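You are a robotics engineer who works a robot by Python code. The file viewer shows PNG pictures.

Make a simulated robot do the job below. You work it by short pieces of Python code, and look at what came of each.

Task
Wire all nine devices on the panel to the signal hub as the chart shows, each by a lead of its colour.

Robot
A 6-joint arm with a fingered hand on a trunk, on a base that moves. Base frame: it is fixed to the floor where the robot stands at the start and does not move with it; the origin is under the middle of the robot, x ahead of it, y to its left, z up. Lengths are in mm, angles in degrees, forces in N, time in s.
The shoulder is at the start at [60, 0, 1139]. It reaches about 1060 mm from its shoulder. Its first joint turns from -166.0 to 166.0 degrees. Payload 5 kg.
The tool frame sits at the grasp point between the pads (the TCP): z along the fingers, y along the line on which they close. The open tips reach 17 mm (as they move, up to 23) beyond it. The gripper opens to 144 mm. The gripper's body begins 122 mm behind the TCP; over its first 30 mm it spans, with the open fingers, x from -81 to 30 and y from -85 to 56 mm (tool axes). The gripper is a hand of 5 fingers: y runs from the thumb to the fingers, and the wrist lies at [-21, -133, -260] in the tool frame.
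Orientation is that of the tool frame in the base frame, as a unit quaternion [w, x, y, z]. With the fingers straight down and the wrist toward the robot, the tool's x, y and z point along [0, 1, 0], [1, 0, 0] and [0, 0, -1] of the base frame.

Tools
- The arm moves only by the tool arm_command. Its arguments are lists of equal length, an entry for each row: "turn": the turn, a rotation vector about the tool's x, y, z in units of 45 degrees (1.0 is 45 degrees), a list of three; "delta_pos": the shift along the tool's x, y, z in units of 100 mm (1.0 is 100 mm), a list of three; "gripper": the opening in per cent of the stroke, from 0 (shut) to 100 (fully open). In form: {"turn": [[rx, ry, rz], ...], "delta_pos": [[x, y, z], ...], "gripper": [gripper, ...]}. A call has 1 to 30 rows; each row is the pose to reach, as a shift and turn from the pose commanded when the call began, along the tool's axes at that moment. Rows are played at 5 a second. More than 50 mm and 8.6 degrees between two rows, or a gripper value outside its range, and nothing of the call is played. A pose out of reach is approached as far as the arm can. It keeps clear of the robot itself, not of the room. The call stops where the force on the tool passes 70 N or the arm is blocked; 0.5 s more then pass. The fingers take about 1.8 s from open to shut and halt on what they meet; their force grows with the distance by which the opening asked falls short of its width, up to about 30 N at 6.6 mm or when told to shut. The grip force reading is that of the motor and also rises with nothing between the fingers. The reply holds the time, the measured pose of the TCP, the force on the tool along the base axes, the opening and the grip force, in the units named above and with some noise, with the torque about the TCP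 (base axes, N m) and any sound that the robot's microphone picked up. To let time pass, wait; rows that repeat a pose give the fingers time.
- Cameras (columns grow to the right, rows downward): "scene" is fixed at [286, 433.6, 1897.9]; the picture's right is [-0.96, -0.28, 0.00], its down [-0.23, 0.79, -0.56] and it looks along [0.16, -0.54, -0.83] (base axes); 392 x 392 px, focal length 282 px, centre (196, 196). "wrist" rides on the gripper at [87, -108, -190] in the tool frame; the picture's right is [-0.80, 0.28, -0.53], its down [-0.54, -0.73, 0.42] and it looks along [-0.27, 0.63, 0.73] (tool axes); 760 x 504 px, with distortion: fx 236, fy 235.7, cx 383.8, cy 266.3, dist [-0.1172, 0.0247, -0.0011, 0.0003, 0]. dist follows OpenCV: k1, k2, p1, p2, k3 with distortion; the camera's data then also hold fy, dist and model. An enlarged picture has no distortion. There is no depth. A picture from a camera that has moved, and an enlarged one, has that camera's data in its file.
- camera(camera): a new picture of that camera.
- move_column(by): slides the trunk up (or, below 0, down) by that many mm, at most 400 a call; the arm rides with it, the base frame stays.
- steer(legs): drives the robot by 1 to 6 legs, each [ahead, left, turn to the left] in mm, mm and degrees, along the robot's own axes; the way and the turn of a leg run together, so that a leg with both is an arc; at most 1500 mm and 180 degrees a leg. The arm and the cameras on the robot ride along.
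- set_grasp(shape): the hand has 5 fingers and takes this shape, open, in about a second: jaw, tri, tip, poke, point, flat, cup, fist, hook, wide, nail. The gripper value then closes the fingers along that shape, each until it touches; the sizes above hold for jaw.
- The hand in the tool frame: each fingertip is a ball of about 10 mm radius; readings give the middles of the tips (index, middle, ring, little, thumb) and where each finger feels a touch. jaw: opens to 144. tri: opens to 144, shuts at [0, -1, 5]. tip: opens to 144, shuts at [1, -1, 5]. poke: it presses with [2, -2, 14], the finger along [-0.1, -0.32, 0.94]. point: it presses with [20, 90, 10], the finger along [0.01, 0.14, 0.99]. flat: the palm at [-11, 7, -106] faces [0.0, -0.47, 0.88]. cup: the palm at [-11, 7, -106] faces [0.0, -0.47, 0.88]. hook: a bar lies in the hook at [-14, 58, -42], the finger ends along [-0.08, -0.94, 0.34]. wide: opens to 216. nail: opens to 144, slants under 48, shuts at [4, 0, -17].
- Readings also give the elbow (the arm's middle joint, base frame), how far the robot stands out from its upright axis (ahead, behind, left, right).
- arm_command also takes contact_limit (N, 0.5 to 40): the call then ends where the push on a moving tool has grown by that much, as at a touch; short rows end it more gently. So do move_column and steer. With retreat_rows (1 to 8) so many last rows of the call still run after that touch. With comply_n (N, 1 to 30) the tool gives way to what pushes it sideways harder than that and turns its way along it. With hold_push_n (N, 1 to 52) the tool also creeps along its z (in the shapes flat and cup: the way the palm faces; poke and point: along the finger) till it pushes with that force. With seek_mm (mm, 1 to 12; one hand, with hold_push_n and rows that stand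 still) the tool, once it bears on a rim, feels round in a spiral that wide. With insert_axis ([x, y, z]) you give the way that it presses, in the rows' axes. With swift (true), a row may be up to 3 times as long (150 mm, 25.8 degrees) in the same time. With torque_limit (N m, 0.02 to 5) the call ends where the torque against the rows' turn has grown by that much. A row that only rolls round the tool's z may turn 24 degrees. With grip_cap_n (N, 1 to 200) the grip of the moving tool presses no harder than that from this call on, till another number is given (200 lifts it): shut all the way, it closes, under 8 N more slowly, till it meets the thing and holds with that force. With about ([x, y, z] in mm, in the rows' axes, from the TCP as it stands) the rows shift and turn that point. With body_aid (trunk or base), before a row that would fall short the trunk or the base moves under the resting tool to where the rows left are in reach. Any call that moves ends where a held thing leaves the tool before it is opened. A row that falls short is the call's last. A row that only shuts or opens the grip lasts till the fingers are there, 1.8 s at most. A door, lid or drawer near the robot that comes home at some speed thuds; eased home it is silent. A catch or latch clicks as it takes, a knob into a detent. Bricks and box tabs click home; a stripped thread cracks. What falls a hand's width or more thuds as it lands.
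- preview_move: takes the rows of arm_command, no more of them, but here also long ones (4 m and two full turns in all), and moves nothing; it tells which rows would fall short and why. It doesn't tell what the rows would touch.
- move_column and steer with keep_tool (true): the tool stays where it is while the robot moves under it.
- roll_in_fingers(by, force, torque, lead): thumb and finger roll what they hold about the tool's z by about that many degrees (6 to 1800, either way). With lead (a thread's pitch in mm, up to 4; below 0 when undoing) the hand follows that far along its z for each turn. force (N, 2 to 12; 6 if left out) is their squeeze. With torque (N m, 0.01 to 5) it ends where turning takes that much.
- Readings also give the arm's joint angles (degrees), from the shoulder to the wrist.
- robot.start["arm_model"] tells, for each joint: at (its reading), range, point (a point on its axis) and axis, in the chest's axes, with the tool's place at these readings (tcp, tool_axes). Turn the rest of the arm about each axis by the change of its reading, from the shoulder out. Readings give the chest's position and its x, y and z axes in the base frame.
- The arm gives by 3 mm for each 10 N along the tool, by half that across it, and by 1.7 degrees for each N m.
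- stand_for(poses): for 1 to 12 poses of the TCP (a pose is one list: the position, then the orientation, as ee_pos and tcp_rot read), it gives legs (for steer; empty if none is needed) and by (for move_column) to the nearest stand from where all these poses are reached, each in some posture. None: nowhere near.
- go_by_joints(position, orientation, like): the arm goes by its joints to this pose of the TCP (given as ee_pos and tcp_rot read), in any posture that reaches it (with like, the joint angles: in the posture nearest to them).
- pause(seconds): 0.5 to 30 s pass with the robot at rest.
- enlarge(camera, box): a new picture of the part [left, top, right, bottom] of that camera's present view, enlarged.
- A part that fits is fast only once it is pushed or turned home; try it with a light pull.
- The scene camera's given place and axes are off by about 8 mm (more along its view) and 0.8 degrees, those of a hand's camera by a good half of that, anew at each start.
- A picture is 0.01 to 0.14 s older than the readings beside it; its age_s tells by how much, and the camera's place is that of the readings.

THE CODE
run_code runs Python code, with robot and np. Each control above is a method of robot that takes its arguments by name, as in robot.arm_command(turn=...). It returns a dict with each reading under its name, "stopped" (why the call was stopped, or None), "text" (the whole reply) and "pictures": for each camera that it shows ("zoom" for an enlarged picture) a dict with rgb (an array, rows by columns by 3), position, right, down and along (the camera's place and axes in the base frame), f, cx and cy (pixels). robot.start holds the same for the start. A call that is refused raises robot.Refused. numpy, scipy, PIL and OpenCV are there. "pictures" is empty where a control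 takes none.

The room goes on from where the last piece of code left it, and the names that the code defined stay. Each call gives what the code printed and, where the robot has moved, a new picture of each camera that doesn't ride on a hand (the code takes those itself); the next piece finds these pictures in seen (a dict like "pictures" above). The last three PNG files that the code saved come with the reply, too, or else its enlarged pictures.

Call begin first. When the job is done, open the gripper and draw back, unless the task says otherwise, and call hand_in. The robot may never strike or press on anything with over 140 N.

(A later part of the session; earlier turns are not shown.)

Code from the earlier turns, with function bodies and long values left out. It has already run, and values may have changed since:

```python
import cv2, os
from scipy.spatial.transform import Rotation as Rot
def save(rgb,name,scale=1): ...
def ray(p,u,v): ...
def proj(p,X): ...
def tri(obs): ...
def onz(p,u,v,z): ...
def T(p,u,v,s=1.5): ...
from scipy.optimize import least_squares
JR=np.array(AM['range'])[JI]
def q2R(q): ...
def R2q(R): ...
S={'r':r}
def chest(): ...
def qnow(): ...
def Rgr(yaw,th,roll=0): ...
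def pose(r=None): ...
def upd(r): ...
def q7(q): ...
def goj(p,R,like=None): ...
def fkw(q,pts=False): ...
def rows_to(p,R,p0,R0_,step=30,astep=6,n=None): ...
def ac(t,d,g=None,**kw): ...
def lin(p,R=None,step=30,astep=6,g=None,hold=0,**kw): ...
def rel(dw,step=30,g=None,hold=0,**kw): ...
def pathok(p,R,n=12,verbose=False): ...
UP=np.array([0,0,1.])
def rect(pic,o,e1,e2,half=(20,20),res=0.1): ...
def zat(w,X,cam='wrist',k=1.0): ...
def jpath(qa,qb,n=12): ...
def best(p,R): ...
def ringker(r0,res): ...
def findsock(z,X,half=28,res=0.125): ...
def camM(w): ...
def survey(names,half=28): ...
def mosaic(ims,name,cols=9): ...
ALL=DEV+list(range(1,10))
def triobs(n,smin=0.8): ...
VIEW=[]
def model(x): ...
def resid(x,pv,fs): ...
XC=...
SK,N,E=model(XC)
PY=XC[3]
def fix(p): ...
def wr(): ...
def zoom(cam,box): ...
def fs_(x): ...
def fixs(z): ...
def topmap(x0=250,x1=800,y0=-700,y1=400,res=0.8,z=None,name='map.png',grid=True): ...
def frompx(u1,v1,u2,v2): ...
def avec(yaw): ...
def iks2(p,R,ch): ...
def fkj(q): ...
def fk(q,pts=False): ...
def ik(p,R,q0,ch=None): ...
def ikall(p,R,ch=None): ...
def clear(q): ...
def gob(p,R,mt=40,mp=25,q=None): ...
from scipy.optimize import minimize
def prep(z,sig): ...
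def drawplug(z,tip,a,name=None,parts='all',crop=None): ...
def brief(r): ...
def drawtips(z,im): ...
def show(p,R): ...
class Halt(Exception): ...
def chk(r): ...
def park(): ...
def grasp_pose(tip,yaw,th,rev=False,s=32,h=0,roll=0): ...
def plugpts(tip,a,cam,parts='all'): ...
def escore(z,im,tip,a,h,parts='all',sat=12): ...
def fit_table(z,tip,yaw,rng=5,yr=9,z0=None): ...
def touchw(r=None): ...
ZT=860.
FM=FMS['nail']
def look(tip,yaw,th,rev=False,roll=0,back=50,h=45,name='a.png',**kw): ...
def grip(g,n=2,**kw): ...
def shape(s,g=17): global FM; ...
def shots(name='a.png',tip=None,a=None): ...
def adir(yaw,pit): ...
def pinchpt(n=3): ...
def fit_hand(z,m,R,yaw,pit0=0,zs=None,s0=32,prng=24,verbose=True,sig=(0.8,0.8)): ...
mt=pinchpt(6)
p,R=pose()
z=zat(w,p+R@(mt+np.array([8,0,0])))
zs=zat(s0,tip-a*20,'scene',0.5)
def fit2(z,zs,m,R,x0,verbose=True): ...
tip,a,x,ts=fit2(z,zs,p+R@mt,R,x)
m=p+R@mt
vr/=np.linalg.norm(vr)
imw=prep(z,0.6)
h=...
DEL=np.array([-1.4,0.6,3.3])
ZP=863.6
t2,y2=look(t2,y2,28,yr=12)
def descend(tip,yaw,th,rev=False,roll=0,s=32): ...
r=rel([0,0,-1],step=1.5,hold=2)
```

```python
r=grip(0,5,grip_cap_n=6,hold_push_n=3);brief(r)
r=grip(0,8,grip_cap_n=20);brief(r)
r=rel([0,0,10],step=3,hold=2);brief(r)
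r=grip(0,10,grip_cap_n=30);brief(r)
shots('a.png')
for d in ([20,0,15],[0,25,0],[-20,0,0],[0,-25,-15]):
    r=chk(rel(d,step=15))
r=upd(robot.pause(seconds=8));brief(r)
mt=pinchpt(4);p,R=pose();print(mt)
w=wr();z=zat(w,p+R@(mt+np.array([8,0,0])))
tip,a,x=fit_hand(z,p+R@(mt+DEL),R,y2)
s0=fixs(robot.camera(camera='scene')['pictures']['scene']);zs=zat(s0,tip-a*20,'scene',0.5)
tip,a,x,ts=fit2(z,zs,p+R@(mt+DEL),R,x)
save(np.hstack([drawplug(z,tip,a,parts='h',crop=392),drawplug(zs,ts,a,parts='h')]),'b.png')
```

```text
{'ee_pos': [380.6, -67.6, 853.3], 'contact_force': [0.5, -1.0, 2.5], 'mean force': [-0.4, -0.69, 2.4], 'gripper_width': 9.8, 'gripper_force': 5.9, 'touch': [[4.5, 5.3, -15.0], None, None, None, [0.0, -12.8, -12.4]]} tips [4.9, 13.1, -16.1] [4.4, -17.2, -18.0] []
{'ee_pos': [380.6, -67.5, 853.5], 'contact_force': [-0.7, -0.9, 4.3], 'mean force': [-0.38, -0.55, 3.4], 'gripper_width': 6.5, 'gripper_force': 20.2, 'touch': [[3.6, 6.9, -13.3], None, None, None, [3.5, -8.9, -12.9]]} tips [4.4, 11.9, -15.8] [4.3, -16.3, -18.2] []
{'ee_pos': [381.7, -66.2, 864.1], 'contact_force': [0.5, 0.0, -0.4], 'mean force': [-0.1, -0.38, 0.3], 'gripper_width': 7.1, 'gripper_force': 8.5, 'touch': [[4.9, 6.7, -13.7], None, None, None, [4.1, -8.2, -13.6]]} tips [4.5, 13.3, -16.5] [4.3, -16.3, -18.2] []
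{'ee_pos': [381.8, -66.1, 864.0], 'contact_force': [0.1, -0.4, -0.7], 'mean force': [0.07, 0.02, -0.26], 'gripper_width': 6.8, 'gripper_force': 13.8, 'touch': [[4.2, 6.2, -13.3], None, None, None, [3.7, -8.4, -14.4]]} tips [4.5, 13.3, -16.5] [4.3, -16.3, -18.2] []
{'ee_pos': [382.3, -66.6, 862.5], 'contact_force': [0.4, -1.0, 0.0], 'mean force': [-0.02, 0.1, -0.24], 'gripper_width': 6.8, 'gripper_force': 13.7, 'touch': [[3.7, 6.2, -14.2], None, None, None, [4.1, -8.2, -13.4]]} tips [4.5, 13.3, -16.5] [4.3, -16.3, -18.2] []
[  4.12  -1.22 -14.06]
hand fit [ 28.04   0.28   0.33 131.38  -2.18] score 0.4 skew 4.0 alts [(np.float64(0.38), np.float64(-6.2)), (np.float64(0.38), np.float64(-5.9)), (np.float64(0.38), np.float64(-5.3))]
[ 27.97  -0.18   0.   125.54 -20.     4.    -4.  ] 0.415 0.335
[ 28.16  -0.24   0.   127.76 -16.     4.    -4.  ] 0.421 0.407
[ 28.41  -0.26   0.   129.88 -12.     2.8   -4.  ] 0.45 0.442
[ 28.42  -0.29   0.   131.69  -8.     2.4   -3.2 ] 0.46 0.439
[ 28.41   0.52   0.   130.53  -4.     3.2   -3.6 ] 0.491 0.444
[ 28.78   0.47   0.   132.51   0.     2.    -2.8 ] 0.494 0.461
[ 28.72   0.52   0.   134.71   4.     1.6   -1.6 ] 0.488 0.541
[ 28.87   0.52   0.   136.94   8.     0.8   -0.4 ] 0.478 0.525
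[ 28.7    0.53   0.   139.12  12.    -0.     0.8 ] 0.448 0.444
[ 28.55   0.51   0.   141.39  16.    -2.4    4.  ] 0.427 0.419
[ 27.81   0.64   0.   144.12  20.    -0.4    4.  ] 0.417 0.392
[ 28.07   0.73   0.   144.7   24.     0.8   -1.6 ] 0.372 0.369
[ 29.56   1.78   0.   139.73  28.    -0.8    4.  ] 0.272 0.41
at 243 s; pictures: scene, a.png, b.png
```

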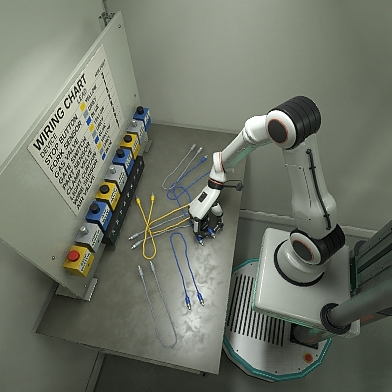

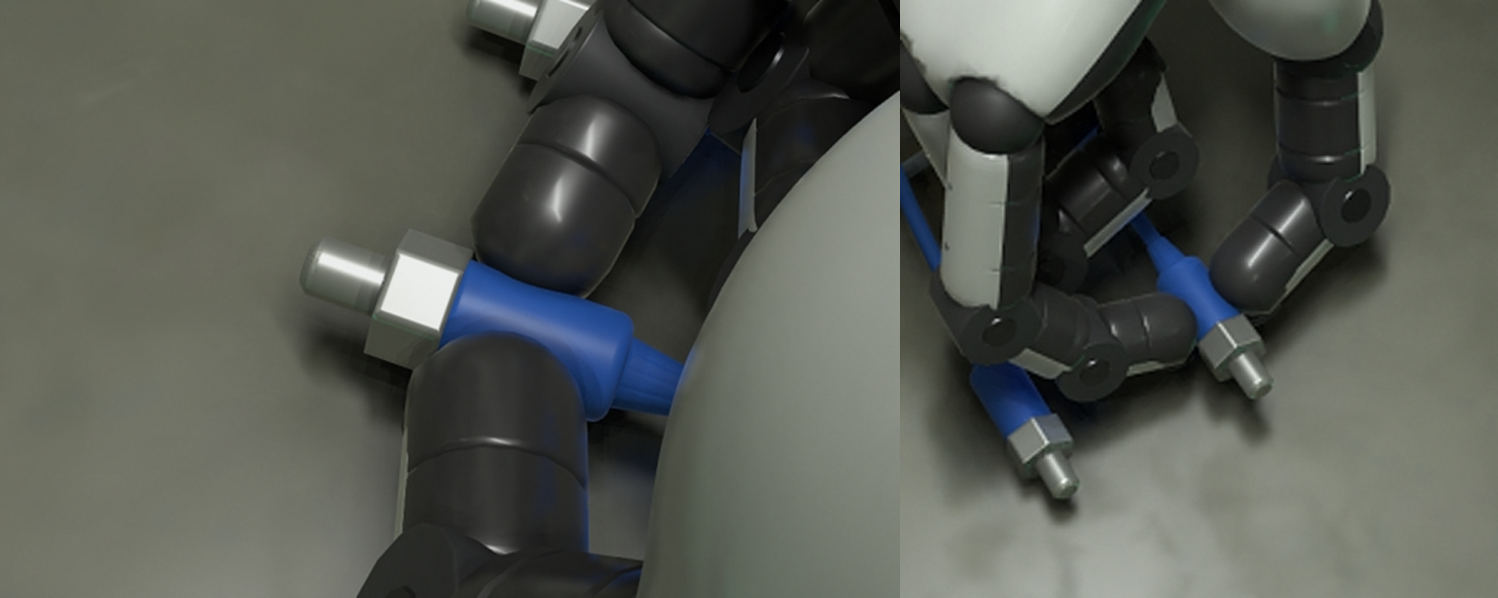

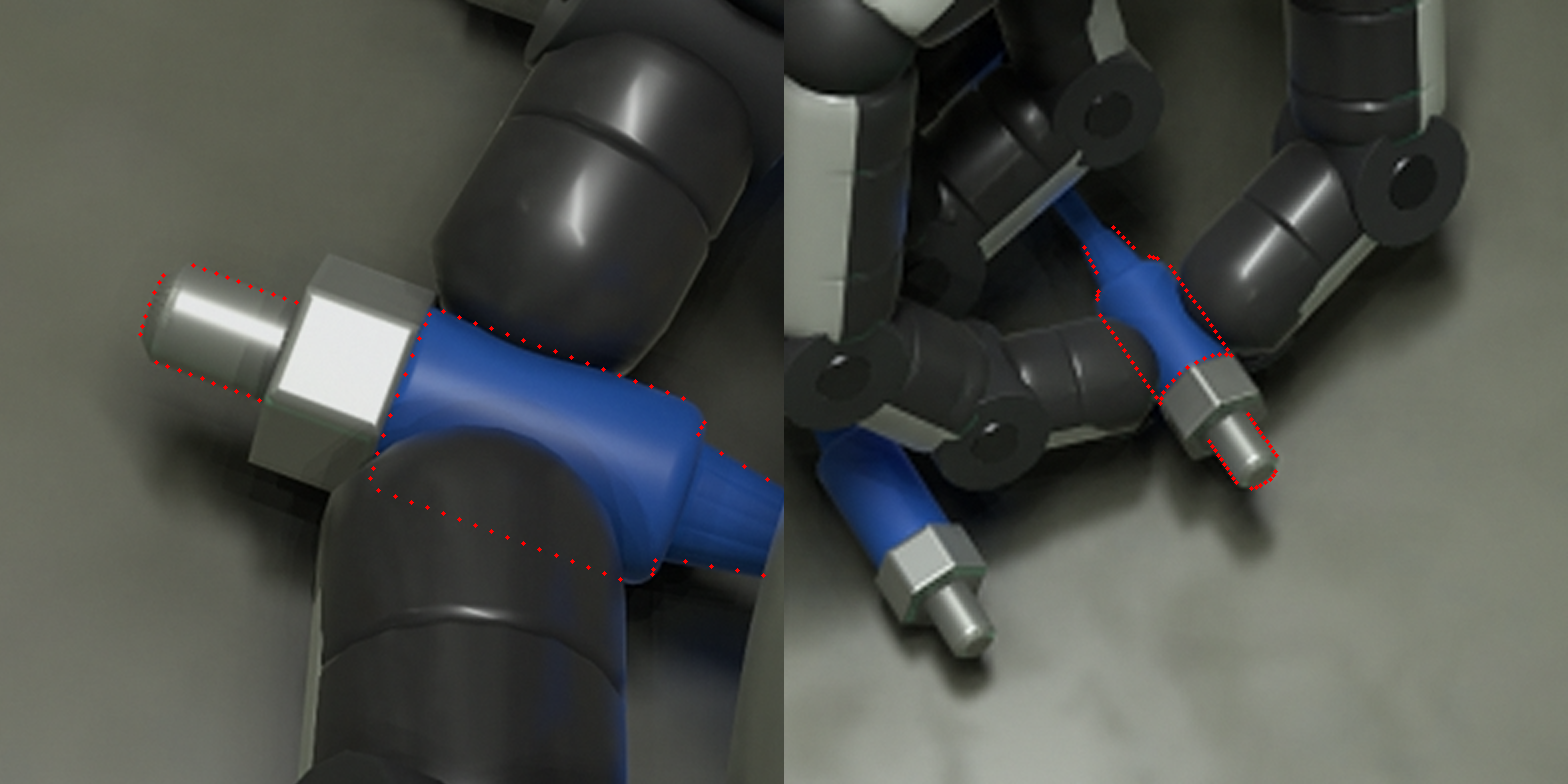

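```python
HS=np.array([[4,15,-16,10],[4,-17,-18,10],[5,38,-33,13],[8,55,-65,15],[15,45,-105,18],[5,-52,-28,14],[10,-60,-90,25],[-15,45,-48,13],[-40,40,-55,13],[-62,35,-64,13],[-65,30,-120,20],[-50,-50,-170,30],[-21,-133,-260,55],[84,-109,-195,17]],float)
def putdown():
    p,R=pose();h=(p+R@FM)[2]-ZT-12
    if h>8: chk(rel([0,0,-(h-6)],step=8,contact_limit=6))
    r=rel([0,0,-12],step=1.5,contact_limit=2.5)
    r=grip(17);chk(rel([0,0,12],step=4));chk(rel([0,0,50],step=20))
putdown();park();topmap(330,760,-400,150,0.4)
```

```text
STOPPED: stopped in row 9: the force on the tool changed by as much as was asked; the commanded pose now lies on the row's line, as far along as the tool got
at 256 s; pictures: scene, map.png
```

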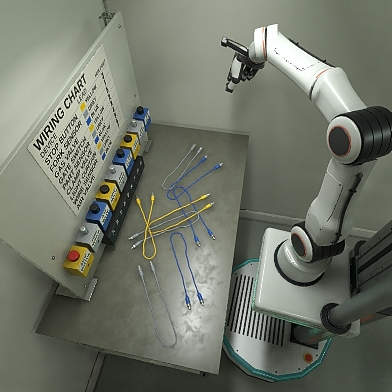

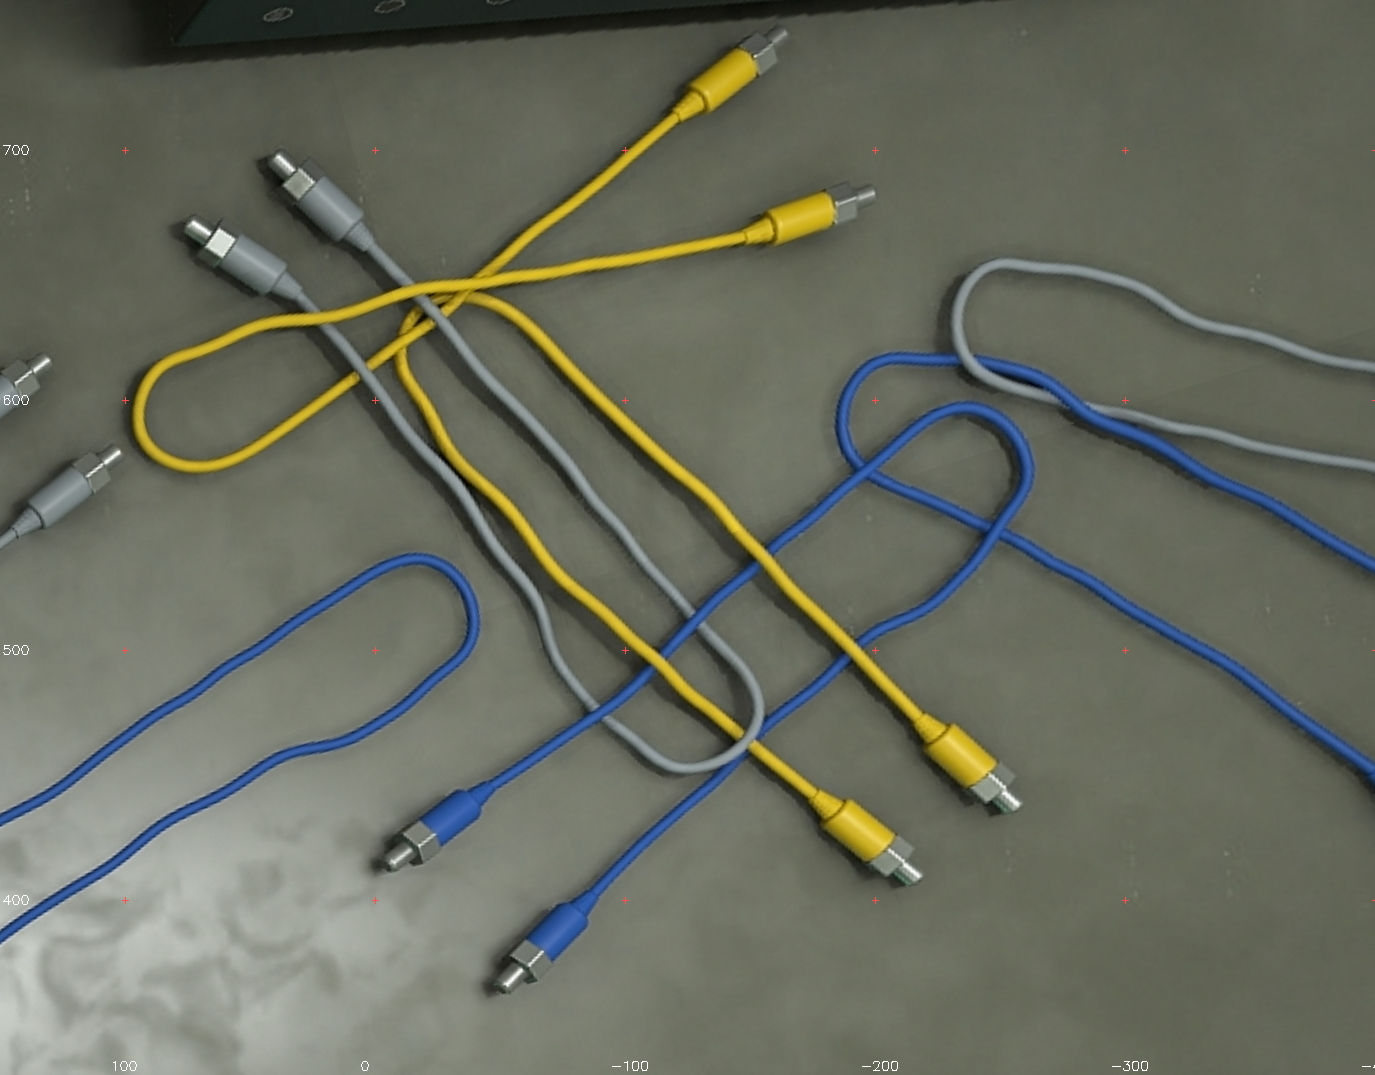

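```python
def held(r=None):
    r=r or S['r'];t=r.get('touch');return bool(t) and t[0] is not None and t[4] is not None and r['gripper_width']>3.5
def slide(tip,yaw,way,th=20,rev=False,s=32,cap=6,lift=2.):
    "light tip pinch; way: list of (body centre xy, plug heading)"
    r=descend(tip,yaw,th,rev,roll=2,s=s)
    r=grip(0,4,grip_cap_n=cap);brief(r)
    if not held(): grip(17);rel([0,0,40]);raise Halt('not held')
    p,R=pose();zz=(p+R@FM)[2]+lift
    r=rel([0,0,lift],step=1)
    for c,y in way:
        if r['stopped']: break
        R=Rgr(y+180*rev,th,2);m=np.array([c[0],c[1],zz]);p=m-R@FM
        e,j,q=pathok(p,R)
        if e>0.5: print('unreachable',e,q);break
        r=lin(p,R,step=7,astep=3);print(r['ee_pos'],r['gripper_width'],r['contact_force'])
    r=grip(17);chk(rel([0,0,10],step=5));chk(rel([0,0,50],step=25))
shape('tip')
tip,yaw=frompx(187,220,302,297);print(tip,yaw)
print(show(*grasp_pose(tip,yaw,20)),show(*grasp_pose(np.array([680,115,863])+avec(20)*32,20,20)))
t2,y2=look(tip,yaw,20)
```

```text
[671.62  74.64 863.6 ] 56.19511142630002
[([-4, 24, 126, 45, -16, 5], (23, 577))] [([-23, 33, 109, 127, -49, -14], (25, 679)), ([-23, 33, 109, -79, 49, 140], (25, 679))]
path too close [117  16  79] [  1.79   7.82 129.79 104.98  -5.95 -65.17]
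no way found
Traceback (most recent call last):
  File "code51", line 21, in <module>
    t2,y2=look(tip,yaw,20)
          ~~~~^^^^^^^^^^^^
  File "code40", line 15, in look
    if not ok: raise Halt('no look pose')
               ^^^^^^^^^^^^^^^^^^^^^^^^^^
Halt: no look pose
at 259 s; pictures: scene
```

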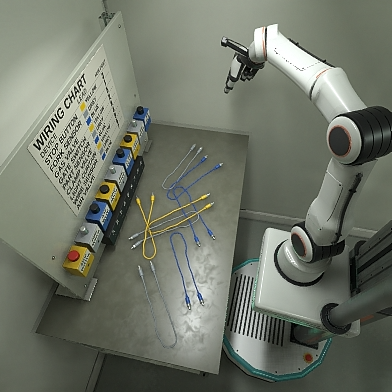

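```python
rng_=np.random.default_rng(0)
def gob(p,R,mt=45,mp=30,q=None):
    sols=ikall(p,R) if q is None else [q]
    q0=qnow();c0=np.array(clear(q0));sols=sorted(sols,key=lambda s:np.abs(s-q0).max()+0.2*np.abs(s-q0).sum())
    def ok(a,b):
        lim=np.minimum([mt,mp,mp],np.minimum(clear(a),clear(b))-3);return (jpath(a,b,14)>=lim).all()
    for q in sols:
        if min(clear(q))<=5: continue
        if ok(q0,q): return goj(p,R,q)
        for k in range(150):
            qm=q0+(q-q0)*rng_.uniform(.3,.7)+rng_.normal(0,1,6)*np.array([6,7,7,12,8,12])*(0.5+k/100)
            if (qm<JR[:,0]+3).any() or (qm>JR[:,1]-3).any(): continue
            pm,Rm=fkw(qm)
            if min(clear(qm))>60 and pm[0]>330 and pm[1]<330 and ok(q0,qm) and ok(qm,q):
                print('via',pm);r=goj(pm,Rm,qm)
                if r['stopped']: return r
                return goj(p,R,q)
    print('no way found');return None
t2,y2=look(tip,yaw,20)
```

```text
via [ 643.39 -177.83 1080.32]
look [671.62  74.64 863.6 ] 56.2 -> [672.2   77.12 863.6 ] 56.6 0.58 [  1.8  14.5 130.3  43.   -8.3  -1.7]
at 266 s; pictures: scene, a.png
```

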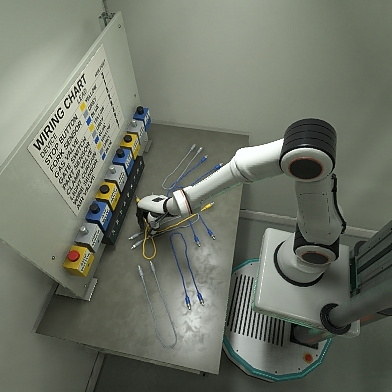

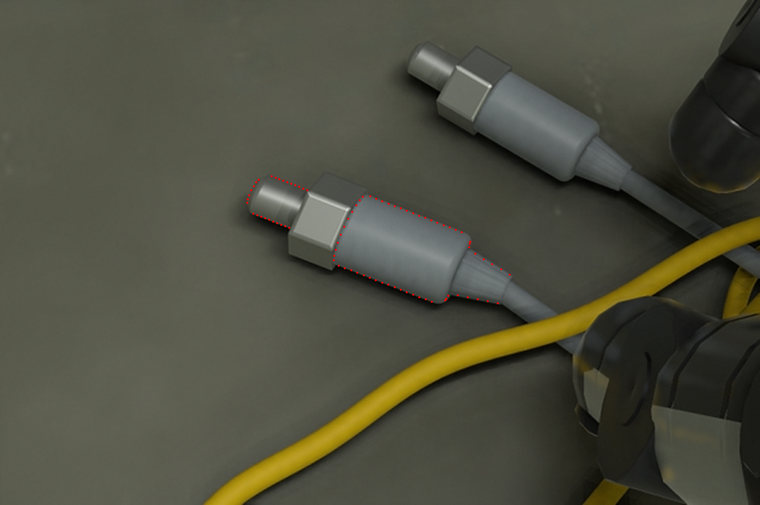

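```python
slide(t2,y2,[((668,85),45),((675,115),22)],s=31)
tip=np.array([675,115,ZP])+avec(22)*31
chk(rel([-40,0,20]));shape('nail')
t2,y2=look(tip,22,28,yr=20,rng=8)
w=wr();save(w['rgb'],'b.png',1.5)
```

```text
STOPPED: stopped in row 9: the force on the tool changed by as much as was asked; the commanded pose now lies on the row's line, as far along as the tool got
tips above table 14.1 xy err [ 0.19 -2.52] touch [[-7.3, 24.0, 14.7], None, None, None, None] [[673.4, 32.3, 861.3], None] [0.2, 0.2, 1.7]
{'ee_pos': [652.5, 47.6, 878.5], 'contact_force': [0.0, 0.7, -0.2], 'mean force': [0.27, -0.2, 1.59], 'gripper_width': 12.8, 'gripper_force': 3.3, 'touch': [[-0.8, 7.6, 9.0], None, None, None, [-0.9, -7.5, 6.9]]} tips [0.7, 13.3, 4.1] [-0.1, -16.1, 4.8] []
[667.1, 81.5, 881.6] 10.8 [0.0, -1.3, 1.8]
[672.2, 115.1, 881.7] 11.0 [-1.1, -0.9, 4.3]
look [703.74 126.61 863.6 ] 22 -> [691.39 134.89 863.6 ] 45.3 0.61 [-23.2  23.5 124.5 107.9 -43.9   4.6]
at 288 s; pictures: scene, a.png, b.png
```

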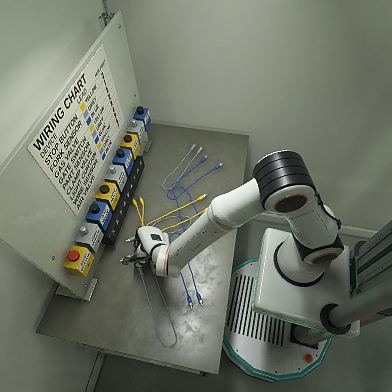

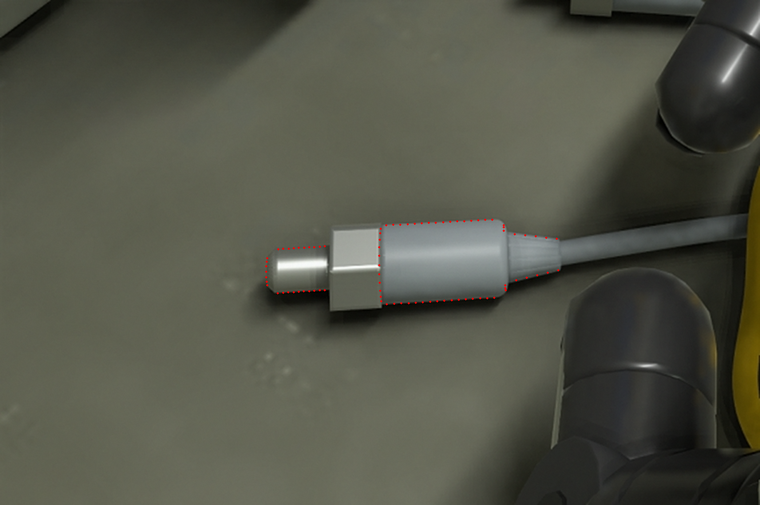

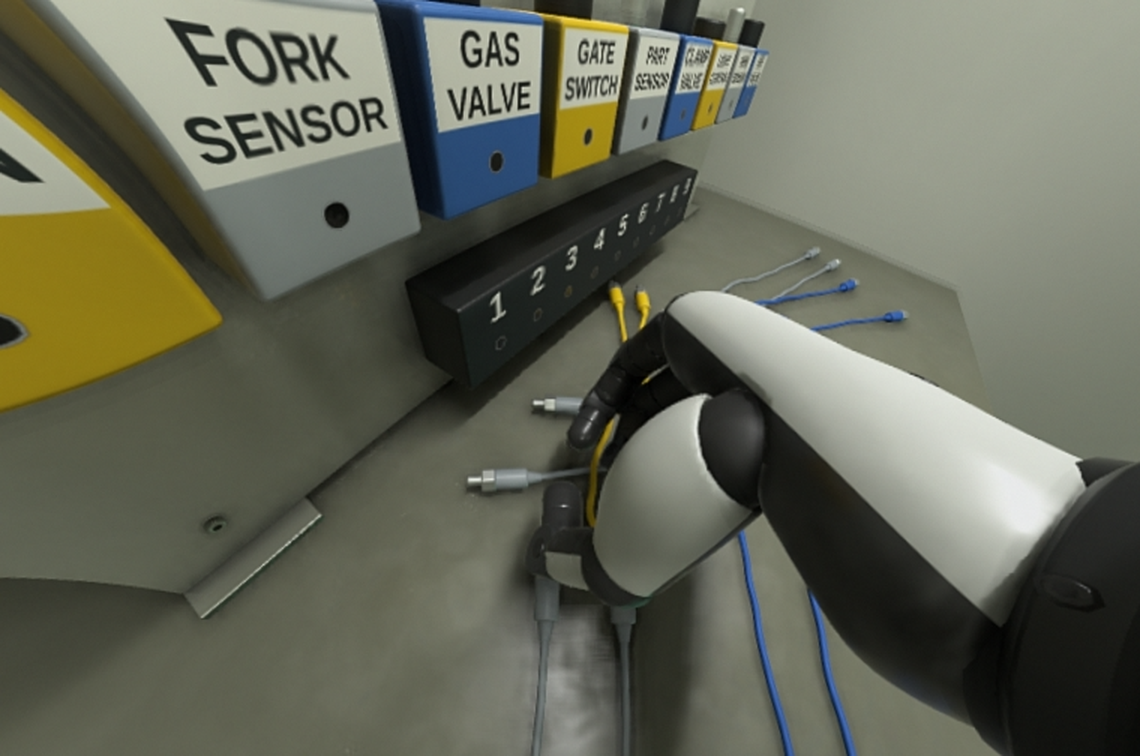

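```python
def settle(p,R,tol=0.5,n=3):
    for i in range(n):
        p1,R1=pose();ea=np.degrees(np.linalg.norm(Rot.from_matrix(R1.T@R).as_rotvec()))
        if np.linalg.norm(p1-p)<tol and ea<0.6: break
        chk(lin(p,R,step=5,hold=2))
def descend(tip,yaw,th,rev=False,roll=0,s=32):
    p,R=grasp_pose(tip,yaw,th,rev,s=s,roll=roll)
    chk(lin(p+UP*34,R,hold=1));r=lin(p+UP*16,R,step=8,hold=1,contact_limit=5)
    if not r['stopped']:
        settle(p+UP*16,R,0.8,2)
        r=lin(p-UP*4,R,step=1.7,contact_limit=4)
    p1,R1=pose();S['hgt']=(p1+R1@FM)[2]-ZT
    print('tips above table',round(S['hgt'],1),'xy err',(p1-p)[:2],'touch',r.get('touch'),touchw(),r['contact_force'])
    return r
def pick(tip,yaw,th=28,rev=False,s=35,roll=0,hmax=14):
    r=descend(tip,yaw,th,rev,roll,s)
    if S['hgt']>hmax: shots('b.png');raise Halt('stopped high')
    r=rel([0,0,-0.7],step=1.5,hold=1)
    r=grip(0,5,grip_cap_n=6,hold_push_n=3);brief(r)
    r=grip(0,6,grip_cap_n=20)
    r=rel([0,0,10],step=3,hold=1)
    if r['stopped'] or not held(): shots('b.png');raise Halt('not held')
    r=grip(0,10,grip_cap_n=30);brief(r)
    if r['stopped'] or not held(): shots('b.png');raise Halt('not held')
print(show(*grasp_pose(t2,y2,28)))
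pick(t2,y2);shots('b.png')
```

```text
[([-14, 30, 123, 59, -28, 19], (14, 645))]
STOPPED: stopped in row 12: the force on the tool changed by as much as was asked; the commanded pose now lies on the row's line, as far along as the tool got
tips above table 10.5 xy err [-0.8  -1.47] touch [None, None, None, None, [-2.4, -18.5, -6.2]] [None, [652.9, 121.6, 858.4]] [-0.3, 0.7, 2.6]
{'ee_pos': [669.0, 112.5, 853.7], 'contact_force': [-1.3, -0.1, 3.3], 'mean force': [-0.06, -0.02, 3.0], 'gripper_width': 9.7, 'gripper_force': 5.3, 'touch': [[3.6, 6.3, -15.9], None, None, None, [-0.3, -12.3, -12.5]]} tips [4.6, 12.3, -15.8] [4.6, -17.2, -17.4] []
{'ee_pos': [670.4, 113.3, 863.4], 'contact_force': [-0.2, -0.9, -1.5], 'mean force': [-0.17, -0.1, -0.32], 'gripper_width': 5.9, 'gripper_force': 13.6, 'touch': [[2.5, 6.1, -14.3], None, None, None, [2.6, -7.9, -14.1]]} tips [5.5, 12.6, -15.8] [3.3, -15.6, -18.4] []
at 301 s; pictures: scene, b.png
```

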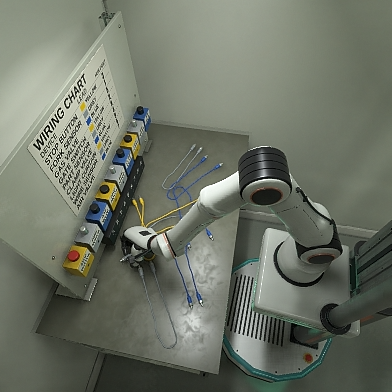

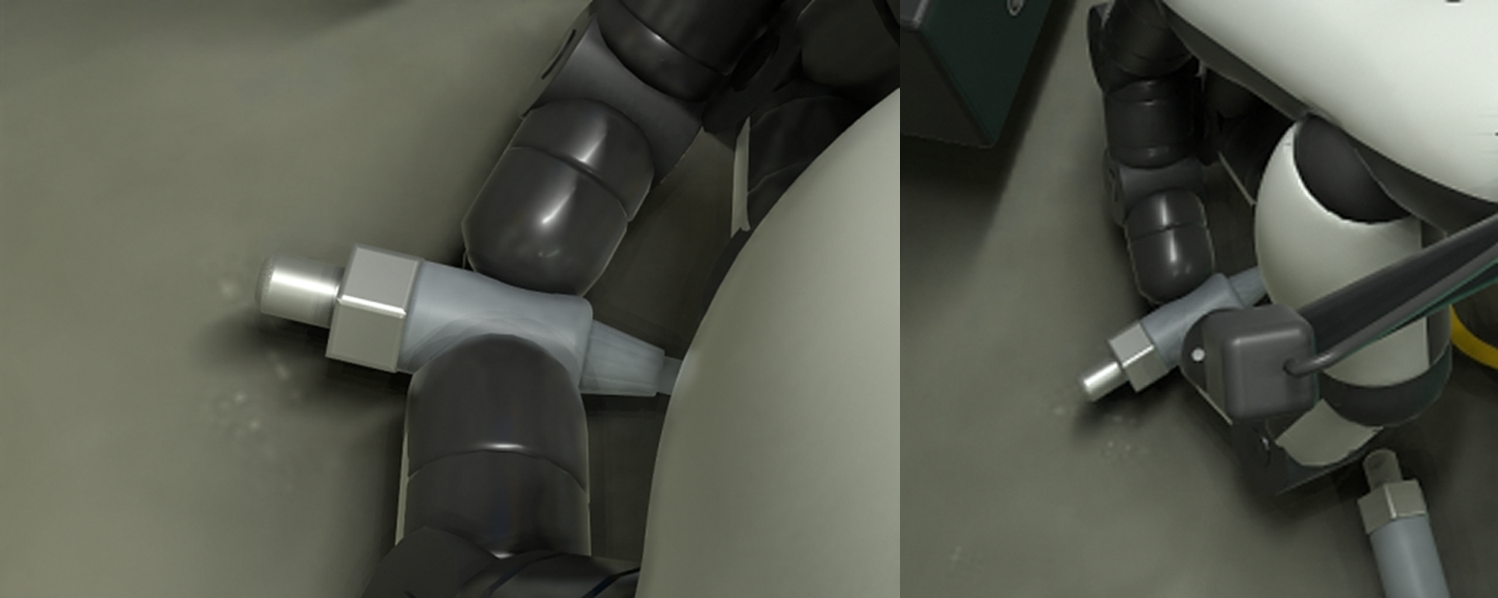

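```python
def carry(p,R,step=12,astep=3):
    e,j,q=pathok(p,R,16)
    if e>0.5: raise Halt(f'unreachable {e} {q}')
    p0,R0_=pose();rv=Rot.from_matrix(R0_.T@R).as_rotvec()
    n=int(np.ceil(max(np.linalg.norm(p-p0)/step,np.degrees(np.linalg.norm(rv))/astep)/28))
    for i in range(1,n+1):
        r=chk(lin(p0+(p-p0)*i/n,R0_@Rot.from_rotvec(rv*i/n).as_matrix(),step=step,astep=astep))
    return r
def standoff(n,d=45,th=28,roll=0):
    R=Rgr(PY,th,roll);return SK[n]-N*(d+33)-R@(np.array([4,-1,-14.])+DEL),R
def measure(n=None,name='a.png',pit0=0,s0=32,prng=16):
    mt=pinchpt(3);p,R=pose()
    if mt is None: raise Halt('no touch')
    w=wr();z=zat(w,p+R@(mt+np.array([14,0,8])));ah=R@S.get('ah',np.array([np.cos(.45),0,np.sin(.45)]))
    tip,a,x=fit_hand(z,p+R@(mt+DEL),R,np.degrees(np.arctan2(ah[1],ah[0])),pit0=np.degrees(np.arcsin(ah[2])),s0=s0,prng=prng)
    S['th']=R.T@(tip-p);S['ah']=R.T@a;im=drawplug(z,tip,a,parts='h',crop=400)
    print('pinch',mt,'tip tool',S['th'],'axis tool',S['ah'])
    if n is not None:
        zz=zat(w,SK[n]);P,s_,r0,im2=findsock(zz,SK[n],12,0.1);d=P-SK[n]
        print('socket',n,'seen off by (right,up)',round(d@E,2),round(d[2],2),'score',round(s_,2),r0)
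        S['sock']=P;im=np.hstack([im,cv2.resize(im2,(800,800))])
    save(im,name,0.8);return tip,a
S.pop('ah',None)
p,R=standoff(1,45,28,15);print(show(p,R),show(*standoff(1,-11,28,15)))
chk(rel([-15,0,35],step=8))
r=carry(p,R);brief(r);print(qnow())
tip,a=measure(1)
w=wr();save(w['rgb'],'b.png',1.5)
```

```text
[([-15, 21, 119, 134, -39, -11], (69, 623)), ([-15, 21, 119, -66, 39, 149], (69, 623))] [([-14, 27, 108, 139, -41, -16], (13, 623)), ([-14, 27, 108, -62, 41, 142], (13, 623))]
{'ee_pos': [648.2, 59.9, 921.2], 'contact_force': [0.6, -0.2, -0.8], 'mean force': None, 'gripper_width': 5.0, 'gripper_force': 13.4, 'touch': [[2.7, 5.6, -14.2], None, None, None, [2.7, -8.9, -14.5]]} tips [4.9, 11.8, -15.2] [3.3, -15.6, -18.4] []
[-15.3  20.7 119.  134.3 -39.5 -10.3]
hand fit [36.51 -0.72 -0.07  7.24  0.82] score 0.55 skew -2.8 alts [(np.float64(0.54), np.float64(0.5)), (np.float64(0.54), np.float64(0.9)), (np.float64(0.49), np.float64(1.7))]
pinch [  2.95  -1.18 -14.35] tip tool [33.74 -3.1   6.09] axis tool [ 0.88 -0.05  0.47]
socket 1 seen off by (right,up) -0.43 2.9 score 0.78 4.35
at 308 s; pictures: scene, a.png, b.png
```

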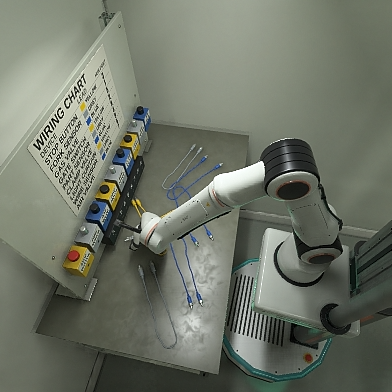

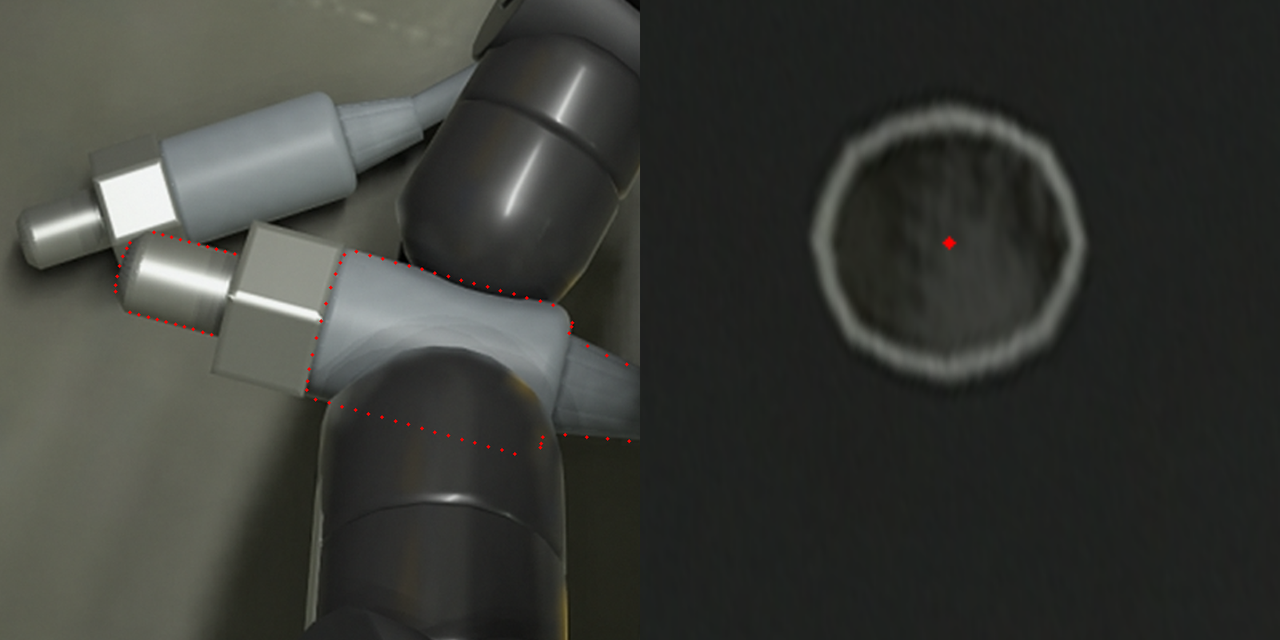

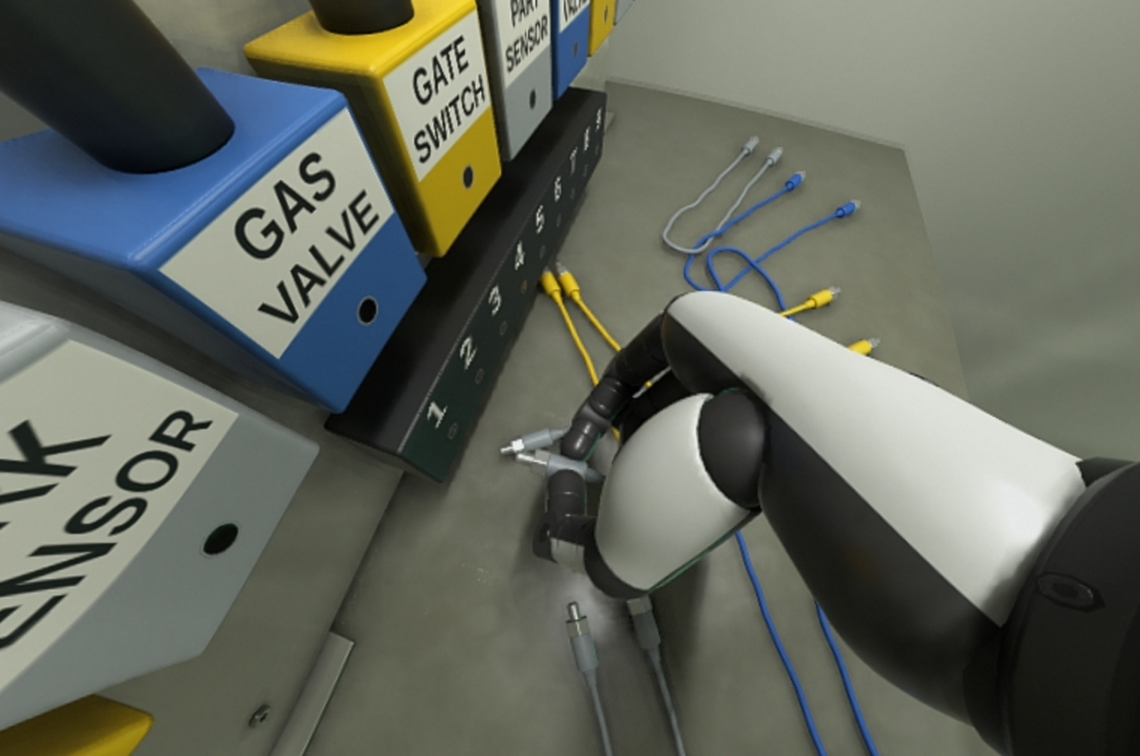

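```python
USED=set();S['off']=np.zeros(3)
def register(w=None,maxd=420,half=14,verbose=True,name=None):
    w=w or wr();ob=[];ims=[]
    for n in ALL:
        if n in USED: continue
        X=SK[n]+S['off'];d=X-w['position']
        if d@w['along']<50 or np.linalg.norm(d)>maxd or (d@N)/np.linalg.norm(d)<0.17: continue
        u,v=proj(w,X)
        if not(50<u<710 and 25<v<480) or abs(d@w['right'])>1.4*(d@w['along']) or abs(d@w['down'])>1.2*(d@w['along']): continue
        z=zat(w,X);P,s_,r0,im=findsock(z,X,half);ims.append(cv2.resize(im,(150,150)))
        if s_>0.5: dd=P-w['position'];ob.append((n,dd/np.linalg.norm(dd)))
    if name and ims: mosaic(ims,name)
    for it in range(4):
        if len(ob)<3: print('register: too few',[o[0] for o in ob]);return None
        def f(x):
            Rr=cv2.Rodrigues(np.radians(x[3:]))[0]
            return np.r_[np.concatenate([np.cross(Rr@(SK[n]+x[:3]-w['position']),d)/0.07 for n,d in ob]),(x[:3]-S['off'])/3,x[3:]/0.12]
        s=least_squares(f,np.r_[S['off'],0,0,0]);e=np.linalg.norm(s.fun[:-6].reshape(-1,3),axis=1)*0.07
        if e.max()<0.3: break
        ob.pop(int(e.argmax()))
    Rr=cv2.Rodrigues(np.radians(s.x[3:]))[0];sd=np.sqrt(np.diag(np.linalg.inv(s.jac.T@s.jac)))
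    loc={n:w['position']+Rr@(SK[n]+s.x[:3]-w['position']) for n in ALL}
    if verbose: print('register',[o[0] for o in ob],'shift',s.x[:3],'rot',s.x[3:],'sd',sd[:3],'res',round(e.max(),2))
    return loc
loc=register(name='a.png');d=loc[1]-SK[1];print(d@N,d@E,d[2])
```

```text
register ['fork', 'gas', 'gate', 'part', 1, 2, 3, 4, 5] shift [ 1.76 -0.3  -1.12] rot [-0.05  0.01  0.06] sd [0.11 0.1  0.09] res 0.08
1.7367703817627906 0.5246142665559566 -1.0973054205305743
at 308 s; pictures: a.png
```

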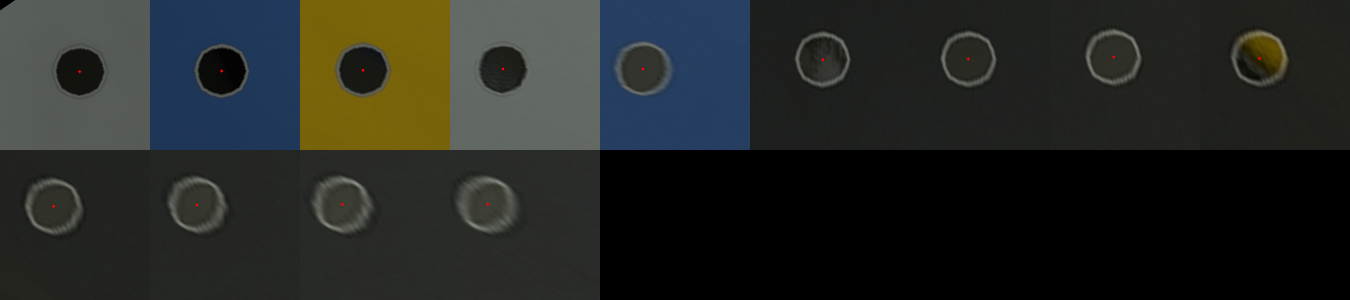

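```python
def aim(X,d,rot=True):
    p,R=pose()
    if rot:
        a=R@S['ah'];ax=np.cross(a,N);R=Rot.from_rotvec(ax/np.linalg.norm(ax)*np.arcsin(np.linalg.norm(ax))).as_matrix()@R
    return X-N*d-R@S['th'],R
def err(X):
    p,R=pose();d=p+R@S['th']-X;a=R@S['ah'];return np.array([d@N,d@E,d[2],np.degrees(a@E),np.degrees(a[2])])
p,R=aim(loc[1],14);chk(lin(p,R,step=8,astep=2,hold=2));settle(p,R)
tip,a=measure(1,s0=36);l2=register(name='b.png');print(err(loc[1]),err(l2[1]) if l2 else None)
```

```text
hand fit [32.22 -2.26  0.04  4.33  1.11] score 0.46 skew -2.9 alts [(np.float64(0.46), np.float64(1.3)), (np.float64(0.46), np.float64(8.0)), (np.float64(0.45), np.float64(1.2))]
pinch [  2.93  -1.5  -13.93] tip tool [30.25 -4.82  3.89] axis tool [ 0.89 -0.05  0.45]
socket 1 seen off by (right,up) 0.7 -4.88 score 0.57 4.5
register ['fork', 'gas', 'gate', 'part', 1, 4] shift [-0.79  0.11 -0.49] rot [0.03 0.12 0.04] sd [0.1 0.1 0.1] res 0.04
[-17.75  -1.61   0.95   0.11   1.11] [-14.86  -0.75   0.48   0.11   1.11]
at 314 s; pictures: scene, a.png, b.png
```

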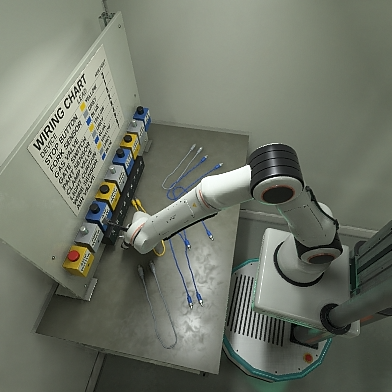

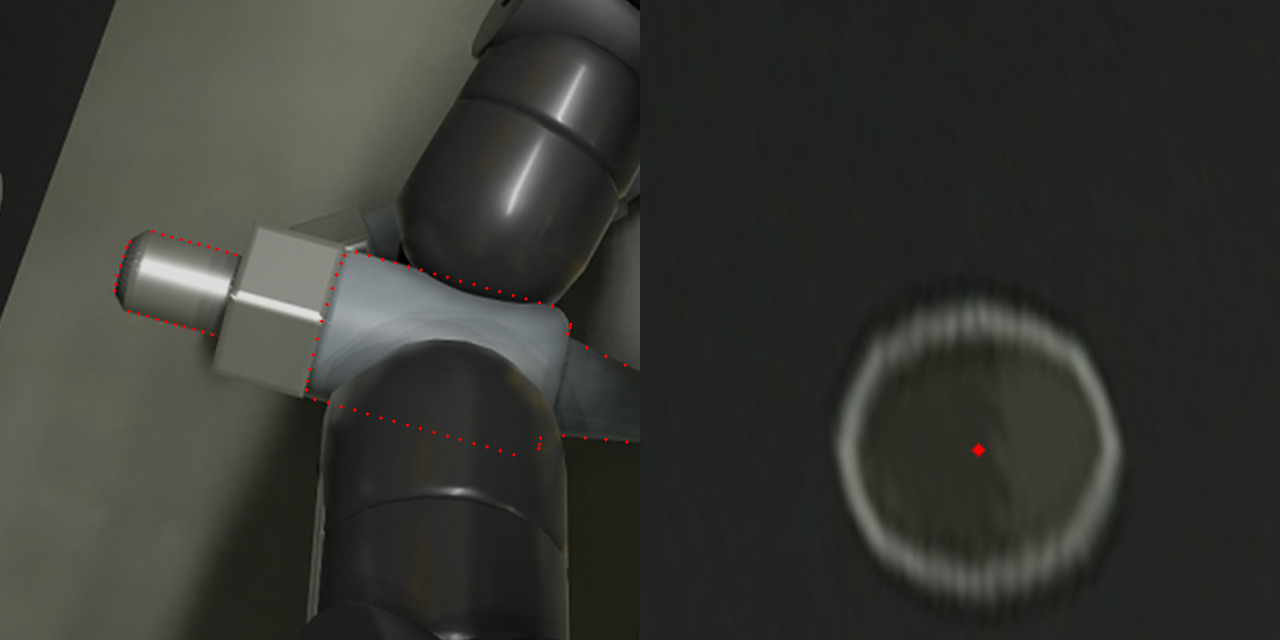

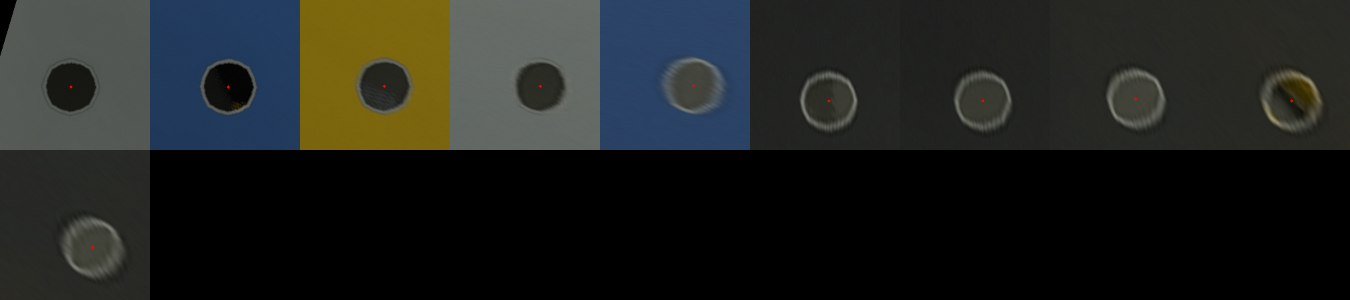

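```python
for i,(w,(p,R),q) in enumerate(VIEW):
    pf,Rf=fkw(q);y=XC[16+6*i:22+6*i]
    print(R.T@(w['position']-p),np.degrees(Rot.from_matrix(R.T@camM(w)).as_rotvec()),'ee-fk',p-pf,'cam-fk(tool)',Rf.T@(w['position']-pf),'bundle',y[:3])
def rawcam(): return robot.camera(camera='wrist')['pictures']['wrist']
for d in ([0,0,0],[-3,0,0],[3,0,0],[-3,0,0],[3,0,0],[0,0,2],[0,0,-2]):
    p0,R0_=pose();r=ac([[0,0,0]]*3,[list(R0_.T@np.array(d,float)/100)]*3);r=upd(robot.pause(seconds=0.5))
    w=rawcam();p,R=pose();l=register(fix(w),verbose=False)
    print(d,'ee',p,'cam',w['position'],'cam in tool',R.T@(w['position']-p),'fk',fkw(qnow())[0],'sock-cam',l[1]-w['position'] if l else None)
```

```text
[  87.26 -108.51 -189.2 ] [-35.16  45.99 142.19] ee-fk [-1.45 -0.53  0.71] cam-fk(tool) [  86.4  -107.61 -191.29] bundle [-0.18  0.47  0.53]
[  86.74 -110.28 -189.56] [-35.13  45.88 142.24] ee-fk [-1.51 -1.09  0.74] cam-fk(tool) [  85.55 -109.32 -191.14] bundle [ 0.39 -0.38  0.21]
[  87.76 -108.24 -189.25] [-35.03  45.88 142.22] ee-fk [-2.05 -1.32  0.64] cam-fk(tool) [  85.77 -108.19 -191.54] bundle [-0.19  0.32  0.2 ]
[  88.01 -109.25 -188.38] [-34.98  46.07 142.08] ee-fk [-1.67 -2.69  1.21] cam-fk(tool) [  85.48 -109.57 -191.36] bundle [ 0.1  -0.11  0.09]
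[  88.65 -111.02 -189.24] [-34.9   46.1  142.22] ee-fk [-2.1  -2.18  0.33] cam-fk(tool) [  87.2  -108.07 -191.26] bundle [-0.49 -0.91 -0.18]
[  86.47 -109.39 -189.53] [-34.95  46.04 142.26] ee-fk [-1.04 -2.48  1.  ] cam-fk(tool) [  87.17 -107.1  -192.02] bundle [-0.37  0.49  0.04]
[  88.03 -108.82 -189.99] [-34.85  45.82 142.17] ee-fk [-1.91 -1.83  0.31] cam-fk(tool) [  86.41 -107.26 -191.05] bundle [-0.18 -0.1  -0.61]
[  86.86 -107.85 -190.44] [-35.27  45.76 142.27] ee-fk [-1.2  -1.75 -0.02] cam-fk(tool) [  85.3  -106.04 -191.51] bundle [ 0.51  0.12 -0.3 ]
[  87.06 -109.47 -190.43] [-34.8   45.97 142.21] ee-fk [-0.96 -3.14  0.06] cam-fk(tool) [  85.09 -108.29 -192.49] bundle [0.41 0.11 0.02]
[0, 0, 0] ee [679.2  60.5 918.8] cam [ 666.7  113.9 1148.1] cam in tool [  85.52 -110.36 -189.98] fk [679.41  62.13 918.9 ] sock-cam [  55.97  -50.22 -218.51]
[-3, 0, 0] ee [676.   60.2 919.5] cam [ 665.1  114.  1148. ] cam in tool [  86.55 -110.5  -188.48] fk [676.03  62.02 918.17] sock-cam [  59.09  -49.67 -218.33]
[3, 0, 0] ee [679.2  61.7 918.8] cam [ 669.4  113.2 1147.1] cam in tool [  87.66 -108.2  -188.36] fk [678.97  62.07 917.78] sock-cam [  55.81  -49.91 -218.26]
[-3, 0, 0] ee [676.   61.5 919.3] cam [ 665.3  113.5 1148.3] cam in tool [  87.12 -108.88 -189.25] fk [676.74  62.37 918.79] sock-cam [  58.82  -50.32 -218.1 ]
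[3, 0, 0] ee [679.5  60.5 918.5] cam [ 668.3  113.6 1148. ] cam in tool [  86.79 -110.09 -189.64] fk [679.92  62.27 918.57] sock-cam [  55.4   -50.73 -218.08]
[0, 0, 2] ee [679.1  61.5 922. ] cam [ 667.4  113.2 1150.3] cam in tool [  85.95 -108.44 -189.17] fk [680.41  63.41 920.98] sock-cam [  55.75  -50.8  -219.98]
[0, 0, -2] ee [679.5  60.7 919.1] cam [ 667.4  113.4 1147.4] cam in tool [  85.5  -109.42 -189.11] fk [679.85  62.31 918.52] sock-cam [  55.39  -50.   -218.45]
at 323 s; pictures: scene, 718_zoom.png, 719_zoom.png, 720_zoom.png
```

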